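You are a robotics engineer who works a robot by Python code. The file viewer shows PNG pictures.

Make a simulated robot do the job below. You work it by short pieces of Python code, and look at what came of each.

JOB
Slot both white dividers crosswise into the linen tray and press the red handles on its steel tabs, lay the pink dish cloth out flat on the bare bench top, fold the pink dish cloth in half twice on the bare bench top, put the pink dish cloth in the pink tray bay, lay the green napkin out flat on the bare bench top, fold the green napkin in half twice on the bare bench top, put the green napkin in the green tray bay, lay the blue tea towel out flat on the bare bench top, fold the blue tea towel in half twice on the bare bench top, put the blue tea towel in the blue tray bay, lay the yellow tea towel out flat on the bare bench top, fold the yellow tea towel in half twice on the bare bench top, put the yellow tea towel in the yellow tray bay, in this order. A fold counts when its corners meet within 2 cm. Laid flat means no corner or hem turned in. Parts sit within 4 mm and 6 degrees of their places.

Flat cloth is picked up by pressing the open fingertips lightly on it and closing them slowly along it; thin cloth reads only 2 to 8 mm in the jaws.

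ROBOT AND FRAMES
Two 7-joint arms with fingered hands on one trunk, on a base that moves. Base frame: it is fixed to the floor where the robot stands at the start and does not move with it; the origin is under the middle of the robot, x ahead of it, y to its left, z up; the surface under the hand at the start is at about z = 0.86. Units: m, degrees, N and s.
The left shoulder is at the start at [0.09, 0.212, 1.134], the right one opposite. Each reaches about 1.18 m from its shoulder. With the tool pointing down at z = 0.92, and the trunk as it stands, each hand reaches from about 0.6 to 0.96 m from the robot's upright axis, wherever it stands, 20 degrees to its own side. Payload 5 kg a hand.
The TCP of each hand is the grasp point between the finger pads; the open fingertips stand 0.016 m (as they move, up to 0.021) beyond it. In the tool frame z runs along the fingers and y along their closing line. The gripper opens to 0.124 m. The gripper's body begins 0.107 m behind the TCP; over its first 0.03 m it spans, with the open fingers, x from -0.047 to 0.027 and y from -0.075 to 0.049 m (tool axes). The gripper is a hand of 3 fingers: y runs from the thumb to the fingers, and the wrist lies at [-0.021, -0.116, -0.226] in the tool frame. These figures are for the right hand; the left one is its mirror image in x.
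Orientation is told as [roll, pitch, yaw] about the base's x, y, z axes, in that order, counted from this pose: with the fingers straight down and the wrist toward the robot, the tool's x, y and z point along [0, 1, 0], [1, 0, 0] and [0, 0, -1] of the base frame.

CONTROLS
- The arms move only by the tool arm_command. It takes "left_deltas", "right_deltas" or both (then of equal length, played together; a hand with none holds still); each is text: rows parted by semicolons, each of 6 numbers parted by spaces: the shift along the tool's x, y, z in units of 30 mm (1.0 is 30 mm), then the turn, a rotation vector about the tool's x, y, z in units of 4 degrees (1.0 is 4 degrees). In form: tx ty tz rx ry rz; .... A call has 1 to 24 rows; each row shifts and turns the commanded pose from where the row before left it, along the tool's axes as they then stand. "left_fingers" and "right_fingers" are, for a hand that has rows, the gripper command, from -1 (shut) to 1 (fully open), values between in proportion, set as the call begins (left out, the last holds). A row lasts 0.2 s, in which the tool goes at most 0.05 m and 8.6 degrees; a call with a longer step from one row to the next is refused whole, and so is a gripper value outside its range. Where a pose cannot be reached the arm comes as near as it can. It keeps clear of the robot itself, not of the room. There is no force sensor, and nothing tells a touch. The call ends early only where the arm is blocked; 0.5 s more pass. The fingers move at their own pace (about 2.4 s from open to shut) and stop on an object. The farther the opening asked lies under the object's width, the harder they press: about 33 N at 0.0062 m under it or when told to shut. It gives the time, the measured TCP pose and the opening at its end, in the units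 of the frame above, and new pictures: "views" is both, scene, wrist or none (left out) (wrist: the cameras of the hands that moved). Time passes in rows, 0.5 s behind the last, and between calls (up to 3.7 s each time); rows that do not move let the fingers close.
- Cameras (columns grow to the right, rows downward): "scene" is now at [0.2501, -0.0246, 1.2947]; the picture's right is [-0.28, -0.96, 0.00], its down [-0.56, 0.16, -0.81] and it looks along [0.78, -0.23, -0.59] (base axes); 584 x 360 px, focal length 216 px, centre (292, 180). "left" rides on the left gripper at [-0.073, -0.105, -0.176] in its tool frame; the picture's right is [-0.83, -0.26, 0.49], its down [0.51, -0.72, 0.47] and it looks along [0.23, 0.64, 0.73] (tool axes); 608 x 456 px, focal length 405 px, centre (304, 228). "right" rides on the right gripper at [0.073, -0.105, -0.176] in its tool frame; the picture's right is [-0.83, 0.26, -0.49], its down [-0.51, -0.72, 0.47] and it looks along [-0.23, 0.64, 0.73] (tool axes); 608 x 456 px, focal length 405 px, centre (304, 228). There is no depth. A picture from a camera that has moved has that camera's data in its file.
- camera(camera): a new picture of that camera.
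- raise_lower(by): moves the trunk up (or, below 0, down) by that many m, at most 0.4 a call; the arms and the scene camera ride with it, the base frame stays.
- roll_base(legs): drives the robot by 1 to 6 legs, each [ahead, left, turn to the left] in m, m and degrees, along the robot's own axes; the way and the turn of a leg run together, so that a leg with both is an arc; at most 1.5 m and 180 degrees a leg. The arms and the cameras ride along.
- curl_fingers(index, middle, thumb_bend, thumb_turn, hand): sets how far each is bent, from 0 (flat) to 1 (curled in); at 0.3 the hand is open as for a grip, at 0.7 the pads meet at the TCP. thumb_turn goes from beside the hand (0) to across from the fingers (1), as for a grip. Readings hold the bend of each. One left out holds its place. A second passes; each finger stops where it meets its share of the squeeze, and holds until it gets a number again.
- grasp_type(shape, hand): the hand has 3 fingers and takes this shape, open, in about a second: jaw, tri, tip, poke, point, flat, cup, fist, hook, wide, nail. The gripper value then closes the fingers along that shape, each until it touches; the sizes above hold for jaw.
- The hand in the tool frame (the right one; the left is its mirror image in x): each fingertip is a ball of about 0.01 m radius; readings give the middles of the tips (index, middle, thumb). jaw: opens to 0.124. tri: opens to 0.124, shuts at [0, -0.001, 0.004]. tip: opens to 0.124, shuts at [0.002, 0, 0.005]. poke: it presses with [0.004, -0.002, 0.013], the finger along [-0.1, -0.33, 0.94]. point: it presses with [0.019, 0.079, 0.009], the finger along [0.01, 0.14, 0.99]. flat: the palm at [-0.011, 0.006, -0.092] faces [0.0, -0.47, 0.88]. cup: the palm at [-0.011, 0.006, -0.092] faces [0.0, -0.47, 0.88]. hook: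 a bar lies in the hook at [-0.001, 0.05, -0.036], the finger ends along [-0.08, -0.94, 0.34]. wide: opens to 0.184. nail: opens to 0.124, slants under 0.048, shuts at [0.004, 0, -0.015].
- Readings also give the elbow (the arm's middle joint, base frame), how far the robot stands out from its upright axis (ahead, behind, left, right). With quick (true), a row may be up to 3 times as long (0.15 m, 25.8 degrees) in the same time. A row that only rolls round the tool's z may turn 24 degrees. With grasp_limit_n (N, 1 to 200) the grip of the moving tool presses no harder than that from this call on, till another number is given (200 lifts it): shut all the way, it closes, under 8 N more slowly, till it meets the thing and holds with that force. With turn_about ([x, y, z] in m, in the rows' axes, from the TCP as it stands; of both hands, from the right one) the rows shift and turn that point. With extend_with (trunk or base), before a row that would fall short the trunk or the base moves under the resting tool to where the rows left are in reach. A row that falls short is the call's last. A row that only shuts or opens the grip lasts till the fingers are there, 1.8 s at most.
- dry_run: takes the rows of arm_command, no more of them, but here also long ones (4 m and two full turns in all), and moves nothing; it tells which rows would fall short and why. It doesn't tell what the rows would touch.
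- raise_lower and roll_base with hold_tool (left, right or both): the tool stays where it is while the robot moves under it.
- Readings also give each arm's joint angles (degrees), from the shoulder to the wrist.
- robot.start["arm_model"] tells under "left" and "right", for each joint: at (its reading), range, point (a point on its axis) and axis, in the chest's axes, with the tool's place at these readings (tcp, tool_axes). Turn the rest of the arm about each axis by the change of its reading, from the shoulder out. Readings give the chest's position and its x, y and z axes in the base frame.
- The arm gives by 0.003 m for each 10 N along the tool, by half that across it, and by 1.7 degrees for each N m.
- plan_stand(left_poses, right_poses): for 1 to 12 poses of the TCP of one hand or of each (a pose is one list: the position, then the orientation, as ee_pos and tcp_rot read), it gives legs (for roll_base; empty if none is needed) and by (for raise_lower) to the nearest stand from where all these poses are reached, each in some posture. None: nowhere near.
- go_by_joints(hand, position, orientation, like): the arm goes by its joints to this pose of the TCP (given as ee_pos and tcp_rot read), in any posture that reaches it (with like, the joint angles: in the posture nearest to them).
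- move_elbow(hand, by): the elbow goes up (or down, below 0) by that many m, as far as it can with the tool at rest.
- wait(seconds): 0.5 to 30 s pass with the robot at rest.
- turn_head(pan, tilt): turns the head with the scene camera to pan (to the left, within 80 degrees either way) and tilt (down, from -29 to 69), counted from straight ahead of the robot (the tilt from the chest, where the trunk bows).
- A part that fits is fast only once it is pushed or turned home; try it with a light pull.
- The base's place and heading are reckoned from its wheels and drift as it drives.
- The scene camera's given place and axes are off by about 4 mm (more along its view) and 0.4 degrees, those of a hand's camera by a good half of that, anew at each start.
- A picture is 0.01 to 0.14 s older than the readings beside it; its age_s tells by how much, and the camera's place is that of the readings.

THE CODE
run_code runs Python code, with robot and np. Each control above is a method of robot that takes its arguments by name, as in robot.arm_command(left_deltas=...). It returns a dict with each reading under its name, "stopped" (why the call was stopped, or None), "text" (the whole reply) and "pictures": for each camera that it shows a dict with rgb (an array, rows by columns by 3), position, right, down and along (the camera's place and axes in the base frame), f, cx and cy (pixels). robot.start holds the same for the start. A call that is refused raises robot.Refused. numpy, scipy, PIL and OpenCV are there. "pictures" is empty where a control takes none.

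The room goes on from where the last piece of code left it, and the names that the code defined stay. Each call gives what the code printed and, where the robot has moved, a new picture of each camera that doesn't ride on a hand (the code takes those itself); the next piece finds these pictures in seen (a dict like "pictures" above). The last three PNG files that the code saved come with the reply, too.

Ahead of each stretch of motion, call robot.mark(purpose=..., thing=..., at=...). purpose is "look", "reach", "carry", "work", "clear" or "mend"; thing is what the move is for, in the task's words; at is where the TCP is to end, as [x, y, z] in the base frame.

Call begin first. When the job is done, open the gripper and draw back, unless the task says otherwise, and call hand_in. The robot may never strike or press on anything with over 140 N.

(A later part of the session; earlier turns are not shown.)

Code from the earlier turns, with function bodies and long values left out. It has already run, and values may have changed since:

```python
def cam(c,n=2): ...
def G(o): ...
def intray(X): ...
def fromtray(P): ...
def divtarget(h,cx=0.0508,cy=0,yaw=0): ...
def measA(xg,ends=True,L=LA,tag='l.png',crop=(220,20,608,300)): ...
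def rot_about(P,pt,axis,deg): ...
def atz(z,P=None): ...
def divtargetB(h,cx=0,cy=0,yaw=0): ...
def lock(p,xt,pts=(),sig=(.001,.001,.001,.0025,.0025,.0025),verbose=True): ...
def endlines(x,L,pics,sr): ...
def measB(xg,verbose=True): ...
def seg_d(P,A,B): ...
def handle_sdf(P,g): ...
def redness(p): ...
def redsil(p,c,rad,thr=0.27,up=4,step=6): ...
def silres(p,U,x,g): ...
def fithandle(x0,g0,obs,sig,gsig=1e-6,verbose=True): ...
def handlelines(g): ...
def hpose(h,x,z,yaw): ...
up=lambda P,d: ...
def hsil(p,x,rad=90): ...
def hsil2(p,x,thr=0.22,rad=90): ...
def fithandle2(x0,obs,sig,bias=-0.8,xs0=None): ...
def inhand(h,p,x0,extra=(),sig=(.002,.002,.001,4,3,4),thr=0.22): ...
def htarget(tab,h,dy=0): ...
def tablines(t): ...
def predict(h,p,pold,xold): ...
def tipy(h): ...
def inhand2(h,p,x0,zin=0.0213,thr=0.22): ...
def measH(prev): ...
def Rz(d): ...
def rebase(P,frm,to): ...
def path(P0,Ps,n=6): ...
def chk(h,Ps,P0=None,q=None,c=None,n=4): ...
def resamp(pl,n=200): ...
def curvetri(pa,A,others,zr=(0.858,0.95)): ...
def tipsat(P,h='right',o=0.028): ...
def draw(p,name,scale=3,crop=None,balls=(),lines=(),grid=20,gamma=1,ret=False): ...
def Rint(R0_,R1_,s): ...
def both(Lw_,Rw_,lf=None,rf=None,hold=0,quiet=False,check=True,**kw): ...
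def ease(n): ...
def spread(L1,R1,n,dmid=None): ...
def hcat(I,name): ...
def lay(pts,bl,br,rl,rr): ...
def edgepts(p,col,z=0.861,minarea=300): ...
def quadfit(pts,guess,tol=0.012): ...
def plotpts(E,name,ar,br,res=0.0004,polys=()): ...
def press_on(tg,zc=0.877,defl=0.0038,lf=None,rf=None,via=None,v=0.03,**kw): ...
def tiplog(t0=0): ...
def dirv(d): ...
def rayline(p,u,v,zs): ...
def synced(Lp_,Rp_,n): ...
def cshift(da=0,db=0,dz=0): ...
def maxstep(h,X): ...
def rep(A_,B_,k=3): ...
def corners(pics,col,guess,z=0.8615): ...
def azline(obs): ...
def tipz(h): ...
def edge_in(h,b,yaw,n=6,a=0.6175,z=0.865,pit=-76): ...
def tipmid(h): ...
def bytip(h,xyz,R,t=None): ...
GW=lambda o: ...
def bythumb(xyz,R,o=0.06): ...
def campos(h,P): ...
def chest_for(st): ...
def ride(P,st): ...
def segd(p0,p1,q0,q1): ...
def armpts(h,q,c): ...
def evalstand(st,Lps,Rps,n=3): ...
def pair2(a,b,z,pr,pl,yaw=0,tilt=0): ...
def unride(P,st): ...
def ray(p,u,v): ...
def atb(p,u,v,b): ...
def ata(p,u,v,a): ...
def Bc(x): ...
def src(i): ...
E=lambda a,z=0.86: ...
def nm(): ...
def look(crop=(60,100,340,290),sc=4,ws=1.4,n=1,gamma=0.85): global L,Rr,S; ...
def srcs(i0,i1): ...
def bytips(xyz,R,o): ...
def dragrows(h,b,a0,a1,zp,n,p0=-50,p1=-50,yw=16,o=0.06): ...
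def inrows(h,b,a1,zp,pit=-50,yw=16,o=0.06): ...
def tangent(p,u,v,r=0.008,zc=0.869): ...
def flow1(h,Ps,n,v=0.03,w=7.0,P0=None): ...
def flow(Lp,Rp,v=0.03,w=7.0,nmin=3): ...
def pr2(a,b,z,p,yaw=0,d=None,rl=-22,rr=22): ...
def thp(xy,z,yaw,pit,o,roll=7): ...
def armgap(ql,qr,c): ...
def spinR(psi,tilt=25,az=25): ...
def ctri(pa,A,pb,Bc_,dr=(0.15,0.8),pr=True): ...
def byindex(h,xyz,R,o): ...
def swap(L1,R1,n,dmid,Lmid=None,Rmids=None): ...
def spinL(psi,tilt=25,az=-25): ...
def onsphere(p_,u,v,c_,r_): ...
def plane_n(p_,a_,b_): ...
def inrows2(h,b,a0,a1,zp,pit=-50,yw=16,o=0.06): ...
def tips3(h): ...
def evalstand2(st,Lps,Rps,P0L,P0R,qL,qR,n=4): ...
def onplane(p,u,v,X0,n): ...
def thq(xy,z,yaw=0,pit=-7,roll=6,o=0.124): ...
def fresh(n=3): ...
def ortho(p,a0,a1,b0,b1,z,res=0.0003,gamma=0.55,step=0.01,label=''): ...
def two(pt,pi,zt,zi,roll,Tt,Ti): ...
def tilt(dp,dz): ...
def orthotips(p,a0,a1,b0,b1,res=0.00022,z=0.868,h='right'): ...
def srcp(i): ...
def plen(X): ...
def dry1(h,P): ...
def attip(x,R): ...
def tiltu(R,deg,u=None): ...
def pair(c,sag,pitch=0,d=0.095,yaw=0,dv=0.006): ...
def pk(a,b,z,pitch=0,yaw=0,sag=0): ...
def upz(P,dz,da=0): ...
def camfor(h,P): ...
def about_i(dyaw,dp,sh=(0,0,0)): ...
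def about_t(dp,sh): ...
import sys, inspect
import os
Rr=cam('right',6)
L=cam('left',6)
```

View /workdir/runs/start0/p0.png

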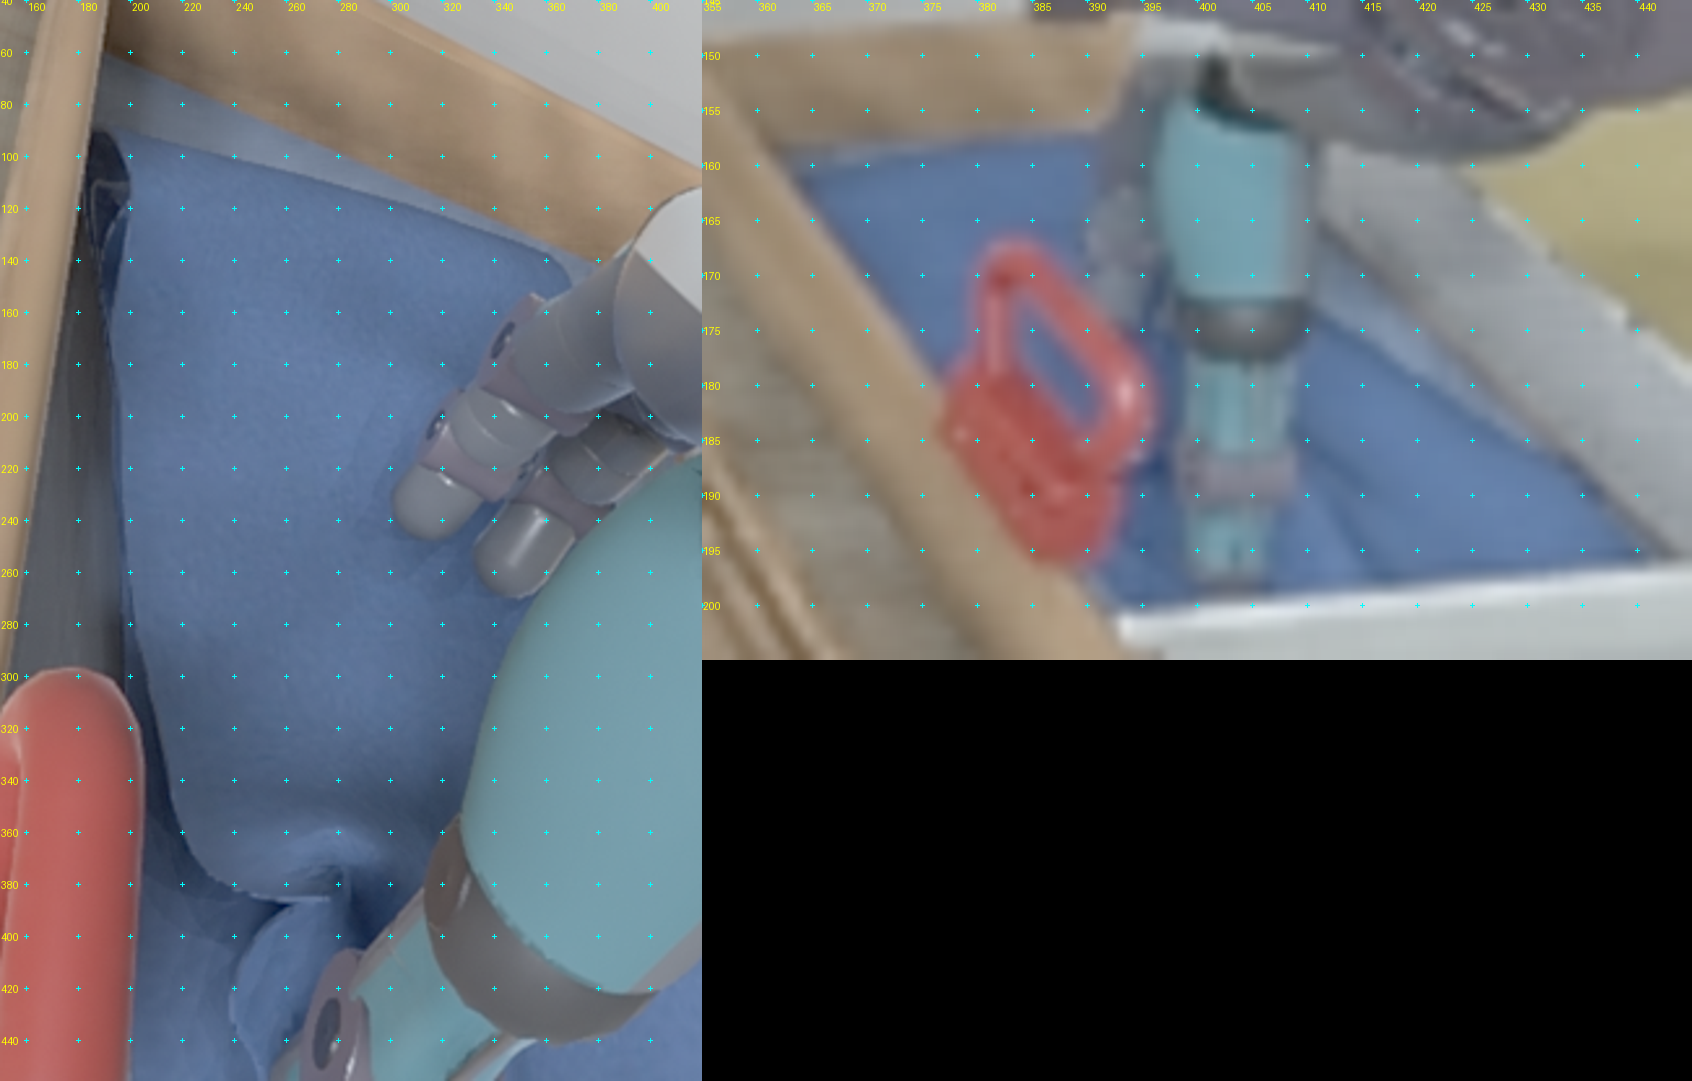

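View /workdir/runs/start0/p6.png

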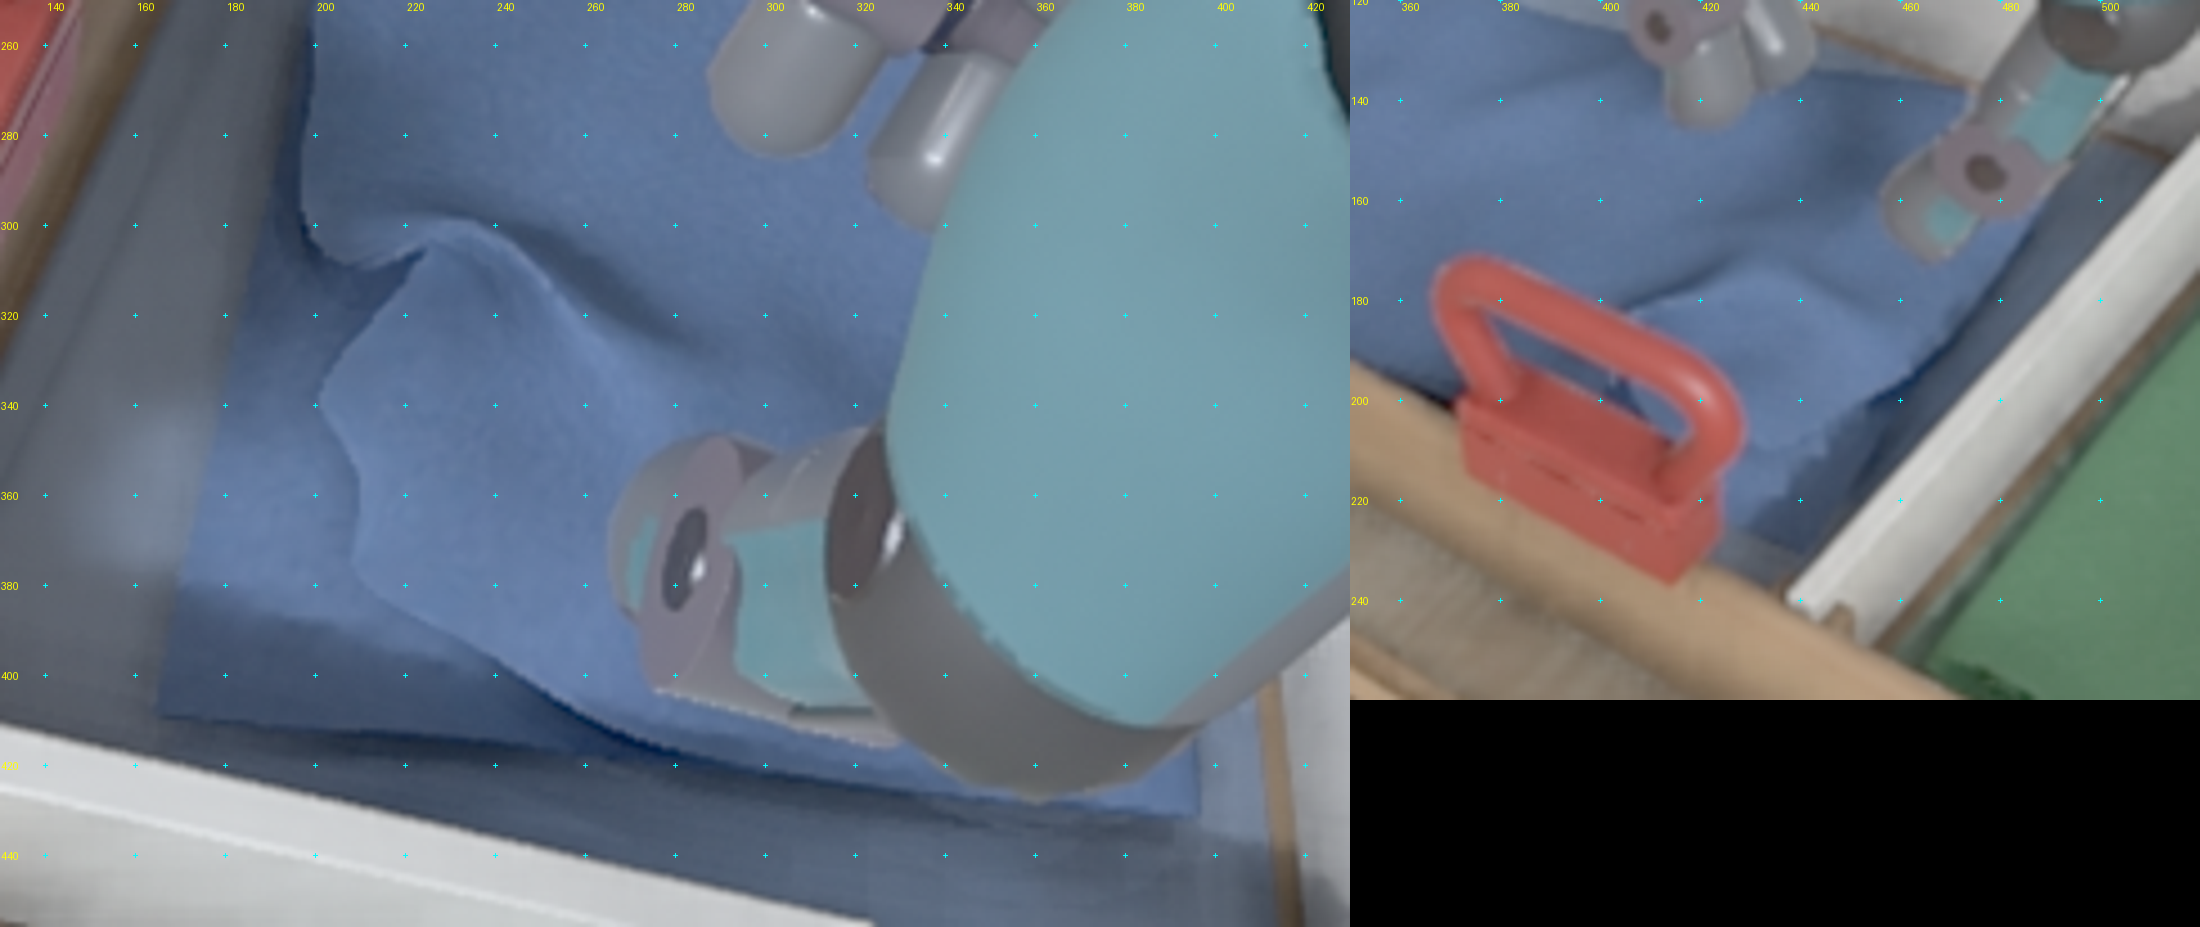

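View /workdir/runs/start0/src_d.txt

```text
     1	#### 560
     2	S=cam('scene',3); L=cam('left',2); Rr=cam('right',2)
     3	hcat([draw(L,None,scale=3,crop=(250,170,510,456),gamma=0.7,grid=20,ret=True),draw(Rr,None,scale=3,crop=(20,200,320,456),gamma=0.7,grid=20,ret=True)],nm())
     4	draw(S,nm(),scale=7,crop=(325,10,465,175),gamma=0.7,grid=10)
     5	print(S['position'],L['position'],Rr['position'])
     6	print('tip',tri((L,415,194),(Rr,256,238)))
     7	print('top'); T_=ctri(Rr,[(120,260),(150,253),(180,250),(210,245),(240,238),(255,237)],L,[(300,291),(335,286),(350,272),(362,250),(380,225),(400,196),(412,192),(424,198)],dr=(0.15,0.4))
     8	print('edge'); E_=ctri(Rr,[(264,248),(263,270),(269,290),(269,320),(271,350),(266,400),(265,450)],L,[(424,198),(428,220),(440,228),(452,240),(456,270),(468,300),(480,345),(486,400),(486,418)],dr=(0.15,0.5))
     9	#### 561
    10	C4={}
    11	for k,s_,l_,r_ in (('l4',(333,145),(284,447),(92,379)),('l3',(340,151.5),(308,445),(114,391)),('l2',(349.5,148),(322,434),None),('l1',(356,150),(337,434),None)):
    12	    obs=[(S,)+s_,(L,)+l_]+([(Rr,)+r_] if r_ else [])
    13	    X,e=tri(*obs); C4[k]=X; print(k,np.round(X,3),np.round(e,1).tolist(), 'dist from pinch',round(float(np.linalg.norm(X-np.array([0.889,-0.249,1.271]))),3))
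    14	print(tri((S,413,167.5),(L,478,424)))
    15	#### 562
    16	Pq=np.array([0.889,-0.249,1.271]); uq=np.array([0,-np.cos(np.radians(24)),-np.sin(np.radians(24))])
    17	def attip(x,R): return (np.array(x,float)-R@np.array([0,0,0.004]),R)
    18	W1=attip([0.940,-0.368,1.252],Ry(8,0,44)); W2=attip([0.936,-0.316,1.237],Ry(15,0,44))
    19	W3=attip([0.913,-0.329,1.234],Ry(9,0,44)); W4=attip(Pq+0.095*uq,Ry(0,0,44))
    20	_,B_=flow(None,[W1,W2],v=0.022,w=5)
    21	F_=follow('right',B_); print(len(B_),[np.round(x[2],2).tolist() for x in F_[::2]],max(x[1] for x in F_))
    22	mark('mend','blue tea towel',W4[0])
    23	both(None,B_,rf=G(0.08))
    24	look(crop=(325,0,510,190),sc=5,ws=1.4)
    25	print(np.round(tips3('right'),3))
    26	#### 563
    27	_,B_=flow(None,[W3,W4],v=0.009,w=3)
    28	print(len(B_))
    29	both(None,B_,rf=G(0.026),hold=1)
    30	look(crop=(325,0,510,190),sc=5,ws=1.4)
    31	print(np.round(tips3('right'),3))
    32	#### 564
    33	S=cam('scene',3); L=cam('left',2); Rr=cam('right',2)
    34	hcat([draw(L,None,scale=3,crop=(260,190,540,456),gamma=0.7,grid=20,ret=True),draw(Rr,None,scale=3,crop=(70,190,370,456),gamma=0.7,grid=20,ret=True)],nm())
    35	draw(S,nm(),scale=14,crop=(338,125,425,175),gamma=0.7,grid=5)
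    36	draw(Rr,nm(),scale=9,crop=(105,360,205,425),gamma=0.7,grid=10)
    37	print(S['position'],L['position'],Rr['position'])
    38	#### 565
    39	vq=np.array([0,np.sin(np.radians(24)),-np.cos(np.radians(24))])
    40	for k,s_,r_,l_ in (('l4',(344,152.6),(129.5,402.6),None),('l3',(348.5,157.3),(145.3,410.7),None),('l2',(353.5,150.5),(157.5,399.5),(334,447)),('l1',(362,153),(175,405.3),(350.5,442))):
    41	    obs=[(S,)+s_,(Rr,)+r_]+([(L,)+l_] if l_ else [])
    42	    X,e=tri(*obs); C4[k]=X; d=X-Pq; print(k,np.round(X,3),np.round(e,1).tolist(),'u %.3f v %.3f a %.3f'%(d@uq,d@vq,d[0]))
    43	X,e=tri((S,413,169.5),(L,478,430)); d=X-Pq; print(np.round(X,3),e,'u %.3f v %.3f a %.3f'%(d@uq,d@vq,d[0]))
    44	X,e=tri((S,466,47),(L,491,217)); d=X-Pq; print('tip',np.round(X,3),e,'u %.3f v %.3f a %.3f'%(d@uq,d@vq,d[0]))
    45	for a_ in (0.88,0.90,0.92):
    46	    X=ata(S,390,167,a_); d=X-Pq; print(a_,'u %.3f v %.3f'%(d@uq,d@vq))
    47	#### 566
    48	def tiltu(R,deg,u=None):
    49	    u=uq if u is None else u
    50	    return rotm(-u,np.radians(deg))@R
    51	Rt=tiltu(Ry(0,0,44),25); print(np.round(Rt[:,1],2))
    52	fc=Pq+0.094*uq+np.array([0.0235,0,0])+0.004*vq      # finger side stays about where it is
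    53	ctr=fc-Rt[:,1]*0.0235; print('centre u %.3f v %.3f a %.3f'%((ctr-Pq)@uq,(ctr-Pq)@vq,(ctr-Pq)[0]))
    54	W5=attip(ctr,Rt)
    55	_,B_=flow(None,[W5],v=0.01,w=6)
    56	F_=follow('right',B_); print(len(B_),[np.round(x[2],2).tolist() for x in F_[::2]],max(x[1] for x in F_),np.round(F_[-1][0]))
    57	mark('mend','blue tea towel',W5[0])
    58	both(None,B_,quiet=True)
    59	both(None,[W5],rf=-1,hold=3,grasp_limit_n=14)
    60	look(crop=(325,0,510,190),sc=5,ws=1.4)
    61	print(np.round(tips3('right'),3))
    62	#### 567
    63	def pair(c,sag,pitch=0,d=0.095,yaw=0,dv=0.006):
    64	    """both pinches of the blue packet: c = middle between the tips, sag>0: right end down"""
    65	    Rm=rotm(np.array([0,0,1.]),np.radians(yaw))@Ry(0,pitch,0)@Ry(0,0,0).T@rotm(np.array([1.,0,0]),np.radians(sag))
    66	    c=np.array(c,float)
    67	    return attip(c+Rm@np.array([0,d/2,-dv/2]),Rm@Ry(0,0,-26)),attip(c+Rm@np.array([0,-d/2,dv/2]),Rm@Ry(0,0,20))
    68	c0=(mid+ctr)/2
    69	t_=pair(c0,24); print(np.round(t_[0][0],4),CMD['left'][0],np.round(t_[1][0],4),CMD['right'][0]); print(np.round(t_[0][1]-CMD['left'][1],2))
    70	c1=np.array([0.893,-0.305,1.262])
    71	Pm=pair((c0+c1)/2,12); Pm=(Pm[0],(Pm[1][0],tiltu(Pm[1][1],10,np.array([0,-np.cos(np.radians(12)),-np.sin(np.radians(12))]))))
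    72	Pe=pair(c1,0)
    73	A_,B_=synced([Pm[0],Pe[0]],[Pm[1],Pe[1]],9)
    74	print(maxstep('left',A_),maxstep('right',B_))
    75	#### 568
    76	mark('mend','blue tea towel',Pe[1][0])
    77	both(A_,B_,hold=1)
    78	look(crop=(340,0,510,190),sc=5.5,ws=1.4)
    79	draw(S,nm(),scale=12,crop=(365,125,465,180),gamma=0.7,grid=5)
    80	#### 569
    81	S=cam('scene',4); L=cam('left',3); Rr=cam('right',3)
    82	hcat([draw(L,None,scale=8,crop=(262,370,352,456),gamma=0.6,grid=10,ret=True),draw(Rr,None,scale=8,crop=(100,330,200,416),gamma=0.6,grid=10,ret=True)],nm())
    83	draw(S,nm(),scale=22,crop=(367,140,412,170),gamma=0.6,grid=5)
    84	#### 570
    85	for k,s_,r_,l_ in (('l4',(370.5,161.7),(125.5,375),(284,439)),('l3',(375,165),(134,387.3),(293.7,445.3)),('l1',(390.7,160.3),(153,400.5),(324,442.5))):
    86	    X,e=tri((S,)+s_,(Rr,)+r_,(L,)+l_); C4[k]=X; print(k,np.round(X,4),np.round(e,1).tolist())
    87	print(tri((S,457.5,155.5),(L,477,408)))
    88	for a_ in (0.88,0.9,0.92): print(np.round(ata(S,426,161.5,a_),3))
    89	#### 571
    90	r=ST['r']; print(r['right_bend'],r['left_bend'],r['right_shape'],r['left_shape'])
    91	for h in ('right','left'):
    92	    p,R=pose(h)[:2] if isinstance(pose(h),tuple) else (None,None)
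    93	    print(h,np.round((tips3(h)-p)@R,4))
    94	print(r['text'][:2500])
    95	#### 572
    96	mark('mend','blue tea towel',CMD['right'][0])
    97	r=upd(robot.curl_fingers(index=0.77,middle=0.79,thumb_bend=0.64,hand='right'))
    98	print(r['right_bend'],r['right_fingertips'],r['right_opening'],r['stopped'])
    99	look(crop=(340,0,510,190),sc=5.5,ws=1.4)
   100	draw(S,nm(),scale=12,crop=(365,125,465,180),gamma=0.7,grid=5)
   101	#### 573
   102	r=upd(robot.curl_fingers(index=0.80,hand='right'))
   103	print(r['right_bend'],r['right_fingertips'],r['right_opening'],r['stopped'])
   104	r=upd(robot.curl_fingers(index=0.84,middle=0.86,thumb_bend=0.60,hand='right'))
   105	print(r['right_bend'],r['right_fingertips'],r['right_opening'],r['stopped'])
   106	look(crop=(340,0,510,190),sc=5.5,ws=1.4)
   107	draw(S,nm(),scale=12,crop=(365,125,465,180),gamma=0.7,grid=5)
   108	#### 574
   109	S=cam('scene',4); L=cam('left',3); Rr=cam('right',3)
   110	hcat([draw(L,None,scale=8,crop=(285,370,385,456),gamma=0.6,grid=10,ret=True),draw(Rr,None,scale=8,crop=(120,340,220,426),gamma=0.6,grid=10,ret=True)],nm())
   111	draw(S,nm(),scale=22,crop=(380,140,425,170),gamma=0.6,grid=5)
   112	print(np.round(tips3('right'),3),np.round(tips3('left'),3))
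   113	#### 575
   114	r=robot.camera(camera='scene'); print({k:r[k] for k in r if k in('clock','right_bend','right_fingertips','right_opening')})
   115	look(crop=(340,0,530,190),sc=5,ws=1.4,n=3)
   116	draw(S,nm(),scale=12,crop=(380,125,490,180),gamma=0.7,grid=5)
   117	#### 576
   118	hcat([draw(L,None,scale=8,crop=(295,375,385,456),gamma=0.6,grid=10,ret=True),draw(Rr,None,scale=8,crop=(130,350,220,431),gamma=0.6,grid=10,ret=True)],nm())
   119	draw(S,nm(),scale=30,crop=(392,145,418,168),gamma=0.6,grid=2)
   120	print('l1',tri((S,402,159),(L,346.5,432.5),(Rr,168,403)))
   121	print('l4',tri((S,397,160),(L,325,412.5)))
   122	print('br',tri((S,470,148),(L,503,391)))
   123	print('vertex',tri((S,511,9),(L,548,220)))
   124	for k,s_ in (('l4',(397,160)),('l3',(403,165)),('l2',(400.5,158.5))):
   125	    print(k,[np.round(ata(S,*s_,a_),3).tolist() for a_ in (0.87,0.88,0.89,0.90)])
   126	    print('   L',[np.round(proj(L,ata(S,*s_,a_))).tolist() for a_ in (0.87,0.88,0.89,0.90)],'R',[np.round(proj(Rr,ata(S,*s_,a_))).tolist() for a_ in (0.87,0.88,0.89,0.90)])
   127	#### 577
   128	Zx=np.array([0,0,1.]); Xx=np.array([1.,0,0])
   129	cN=np.array([0.879,-0.308,1.268]); RN=rotm(Zx,np.radians(-6))@rotm(Xx,np.radians(-10.5))
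   130	REL={h:(RN.T@(CMD[h][0]-cN),RN.T@CMD[h][1]) for h in ('left','right')}
   131	def pk(a,b,z,pitch=0,yaw=0,sag=0):
   132	    Rm=rotm(Zx,np.radians(yaw))@Ry(0,pitch,0)@Ry(0,0,0).T@rotm(Xx,np.radians(sag)); c=np.array([a,b,z])
   133	    return tuple((c+Rm@REL[h][0],Rm@REL[h][1]) for h in ('left','right'))
   134	print({h:np.round(REL[h][0],3) for h in REL})
   135	Pe=pk(0.890,-0.315,1.262)
   136	A_,B_=synced([Pe[0]],[Pe[1]],6)
   137	mark('carry','blue tea towel',Pe[1][0])
   138	both(A_,B_,hold=2)
   139	print(ST['r']['right_bend'],ST['r']['right_fingertips'])
   140	look(crop=(340,0,530,190),sc=5,ws=1.4,n=3)
   141	draw(S,nm(),scale=12,crop=(375,125,485,180),gamma=0.7,grid=5)
   142	#### 578
   143	print('l1',tri((S,389.5,156.7),(L,356,427),(Rr,180,400)))
   144	print('br',tri((S,451,153.5),(L,512,401)))
   145	print('vertex',tri((S,505,25),(L,556,222)))
   146	print(np.round(tips3('right'),3),np.round(tips3('left'),3))
   147	WP=[(0.925,-0.385,1.225,0),(0.957,-0.420,1.155,2),(0.975,-0.424,1.085,5),(1.022,-0.424,1.022,8),(1.075,-0.424,0.968,11),(1.113,-0.424,0.932,13),(1.135,-0.424,0.915,14)]
   148	PP=[pk(*w) for w in WP]
   149	A_,B_=synced([p[0] for p in PP],[p[1] for p in PP],22)
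   150	print(maxstep('left',A_),maxstep('right',B_))
   151	FL=follow('left',A_); FR=follow('right',B_)
   152	print('err',max(x[1] for x in FL),max(x[1] for x in FR),'elbow b',min(x[2][1] for x in FR),'elbow z',min(x[2][2] for x in FR),np.round(FL[-1][0]),np.round(FR[-1][0]))
   153	for h,P in (('left',A_[-1]),('right',B_[-1])):
   154	    s=1 if h=='right' else -1
   155	    print(h,np.round(P[0],3),'tips',np.round([P[0]+P[1]@np.array(x) for x in ST['r'][h+'_fingertips']],3).tolist(),'knuckle',np.round(P[0]+P[1]@np.array([-0.02*s,0.075,-0.08]),3),'wrist',np.round(P[0]+P[1]@np.array([-0.021*s,-0.116,-0.226]),3),'open tips',np.round(tipsat(P,h,0.042),3).tolist())
   156	#### 579
   157	WP=[(0.925,-0.392,1.228,0),(0.957,-0.421,1.160,2),(0.970,-0.421,1.085,5),(1.014,-0.421,1.022,8),(1.066,-0.421,0.968,11)]
   158	PP=[pk(*w) for w in WP]
   159	PP+=[((np.array([1.110,-0.366,0.931]),Ry(4,13,-16)),(np.array([1.108,-0.463,0.923]),Ry(2,12,27))),((np.array([1.130,-0.366,0.912]),Ry(3,15,-16)),(np.array([1.124,-0.461,0.906]),Ry(0,14,25)))]
   160	A_,B_=synced([p[0] for p in PP],[p[1] for p in PP],24)
   161	print(maxstep('left',A_),maxstep('right',B_))
   162	mark('carry','blue tea towel',PP[-1][1][0])
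   163	both(A_,B_)
   164	look(crop=(330,80,530,240),sc=5,ws=1.4,n=2)
   165	#### 580
   166	S=cam('scene',5)
   167	draw(S,nm(),scale=14,crop=(360,140,450,210),gamma=0.65,grid=5)
   168	for uv in ((434,192),(418,197),(400,199),(428,178),(373,172)): print(uv,np.round(bp(S,*uv,0.872),3),np.round(bp(S,*uv,0.89),3))
   169	#### 581
   170	PL_=(np.array([1.151,-0.366,0.910]),Ry(3,16,-16)); PR_=(np.array([1.146,-0.461,0.907]),Ry(0,14,24))
   171	A_,B_=synced([PL_],[PR_],4)
   172	mark('carry','blue tea towel',PR_[0])
   173	both(A_,B_)
   174	look(crop=(350,130,460,215),sc=10,ws=1.4,n=3,gamma=0.7)
   175	#### 582
   176	def upz(P,dz,da=0): return (P[0]+np.array([da,0,dz]),P[1])
   177	zs=[0.004,0.010,0.017,0.026,0.038,0.055,0.078]
   178	A_=[upz(PL_,z,0.002) for z in zs]; B_=[upz(PR_,z,0.002) for z in zs]
   179	mark('clear','blue tea towel',[0.90,-0.45,1.04])
   180	both(A_,B_,lf=GW(0.044),rf=G(0.044),quiet=True)
   181	A_,B_=flow([(np.array([1.12,-0.345,1.04]),Ry(0,10,-18)),(np.array([0.93,-0.24,1.10]),Ry(-10,0,-18))],[(np.array([1.11,-0.462,1.03]),Ry(0,10,22)),(np.array([0.90,-0.455,1.04]),Ry(0,4,18))],v=0.036,w=6)
   182	FR=follow('right',B_); print(len(A_),min(x[2][1] for x in FR))
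   183	both(A_,B_)
   184	look(crop=(350,130,460,215),sc=10,ws=1.4,n=3,gamma=0.7)
   185	#### 583
   186	L=cam('left',6); Rr=cam('right',6)
   187	hcat([draw(L,None,scale=13,crop=(405,290,470,345),gamma=0.6,grid=5,ret=True),draw(Rr,None,scale=13,crop=(185,250,250,305),gamma=0.6,grid=5,ret=True)],nm())
   188	print(L['position'],Rr['position'])
   189	#### 584
   190	pts={'c1':((429.5,330),(196,283)),'c2':((448,327.5),(211,296)),'top':((445.5,322),(212,289.5)),'mid':((432,317),(208,276)),'bump':((420,318),(200,269))}
   191	Q={}
   192	for k,(l_,r_) in pts.items():
   193	    X,e=tri((L,)+l_,(Rr,)+r_); Q[k]=X; print(k,np.round(X,4),np.round(e,1).tolist(),'| on 0.87 L',np.round(bp(L,*l_,0.87),4),'R',np.round(bp(Rr,*r_,0.87),4))
   194	for i in Q:
   195	    print(i,[round(float(np.linalg.norm(Q[i]-Q[j])),4) for j in Q])
   196	print(inspect.signature(ortho))
   197	hcat([draw(L,None,scale=5,crop=(300,140,550,350),gamma=0.6,grid=20,ret=True),draw(Rr,None,scale=5,crop=(180,110,340,330),gamma=0.6,grid=20,ret=True)],nm())
   198	#### 585
   199	o1=ortho(L,0.94,1.06,-0.44,-0.32,0.872,res=0.00015); o2=ortho(Rr,0.94,1.06,-0.44,-0.32,0.872,res=0.00015)
   200	hcat([o1,o2],nm())
   201	o1=ortho(L,0.92,1.23,-0.54,-0.30,0.875,res=0.0003,step=0.02); o2=ortho(Rr,0.92,1.23,-0.54,-0.30,0.875,res=0.0003,step=0.02)
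   202	hcat([o1,o2],nm())
   203	#### 586
   204	def camfor(h,P):
   205	    s=1 if h=='right' else -1
   206	    p,R=P
   207	    if h=='right': rt,dn,al=[-0.83,0.26,-0.49],[-0.51,-0.72,0.47],[-0.23,0.64,0.73]
   208	    else: rt,dn,al=[-0.83,-0.26,0.49],[0.51,-0.72,0.47],[0.23,0.64,0.73]
   209	    return dict(position=p+R@np.array([0.073*s,-0.105,-0.176]),right=R@np.array(rt),down=R@np.array(dn),along=R@np.array(al),f=405,cx=304,cy=228)
   210	tgt=np.array([0.972,-0.36,0.87])
   211	for P in [(np.array([0.985,-0.405,0.935]),Ry(0,-15,18)),(np.array([0.975,-0.41,0.93]),Ry(0,-22,18)),(np.array([0.99,-0.41,0.925]),Ry(10,-20,20)),(np.array([0.99,-0.41,0.93]),Ry(0,-8,20))]:
   212	    c=camfor('right',P); d=tgt-c['position']
   213	    print(np.round(c['position'],3),np.round(proj(c,tgt)),'range',round(float(np.linalg.norm(d)),3),'elev',round(float(np.degrees(np.arctan2(-d[2],np.hypot(d[0],d[1])))),1),np.round(tipsat(P,'right',0.044),3).tolist())
   214	try:
   215	    srcs(509,560)
   216	except Exception as e: print(e)
   217	#### 587
   218	import sys; print(sys._getframe().f_code.co_filename, time.strftime('%H:%M:%S', time.gmtime()))
   219	for P in [(np.array([0.985,-0.405,0.935]),Ry(0,-15,18)),(np.array([0.975,-0.41,0.93]),Ry(0,-22,18)),(np.array([0.99,-0.41,0.925]),Ry(10,-20,20)),(np.array([0.99,-0.41,0.93]),Ry(0,-8,20)),(np.array([0.985,-0.41,0.925]),Ry(-25,-10,20))]:
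   220	    c=camfor('right',P); d=tgt-c['position']
   221	    print(np.round(c['position'],3),np.round(proj(c,tgt)),'range',round(float(np.linalg.norm(d)),3),'elev',round(float(np.degrees(np.arctan2(-d[2],np.hypot(d[0],d[1])))),1),np.round(tipsat(P,'right',0.044),3).tolist())
   222	print(inspect.getsource(two)); print(inspect.signature(rep))
   223	#### 588
   224	PH=(np.array([0.977,-0.41,0.932]),Ry(0,-21,18))
   225	_,B_=flow(None,[(np.array([0.945,-0.428,0.98]),Ry(0,-9,18)),PH],v=0.03,w=6)
   226	mark('mend','blue tea towel',PH[0])
   227	both(None,B_,hold=1)
   228	Rr=cam('right',8)
   229	draw(Rr,nm(),scale=10,crop=(140,300,280,410),gamma=0.55,grid=10)
   230	o2=ortho(Rr,0.95,1.02,-0.41,-0.33,0.868,res=0.00008); hcat([o2],nm())
[470 lines total]
```

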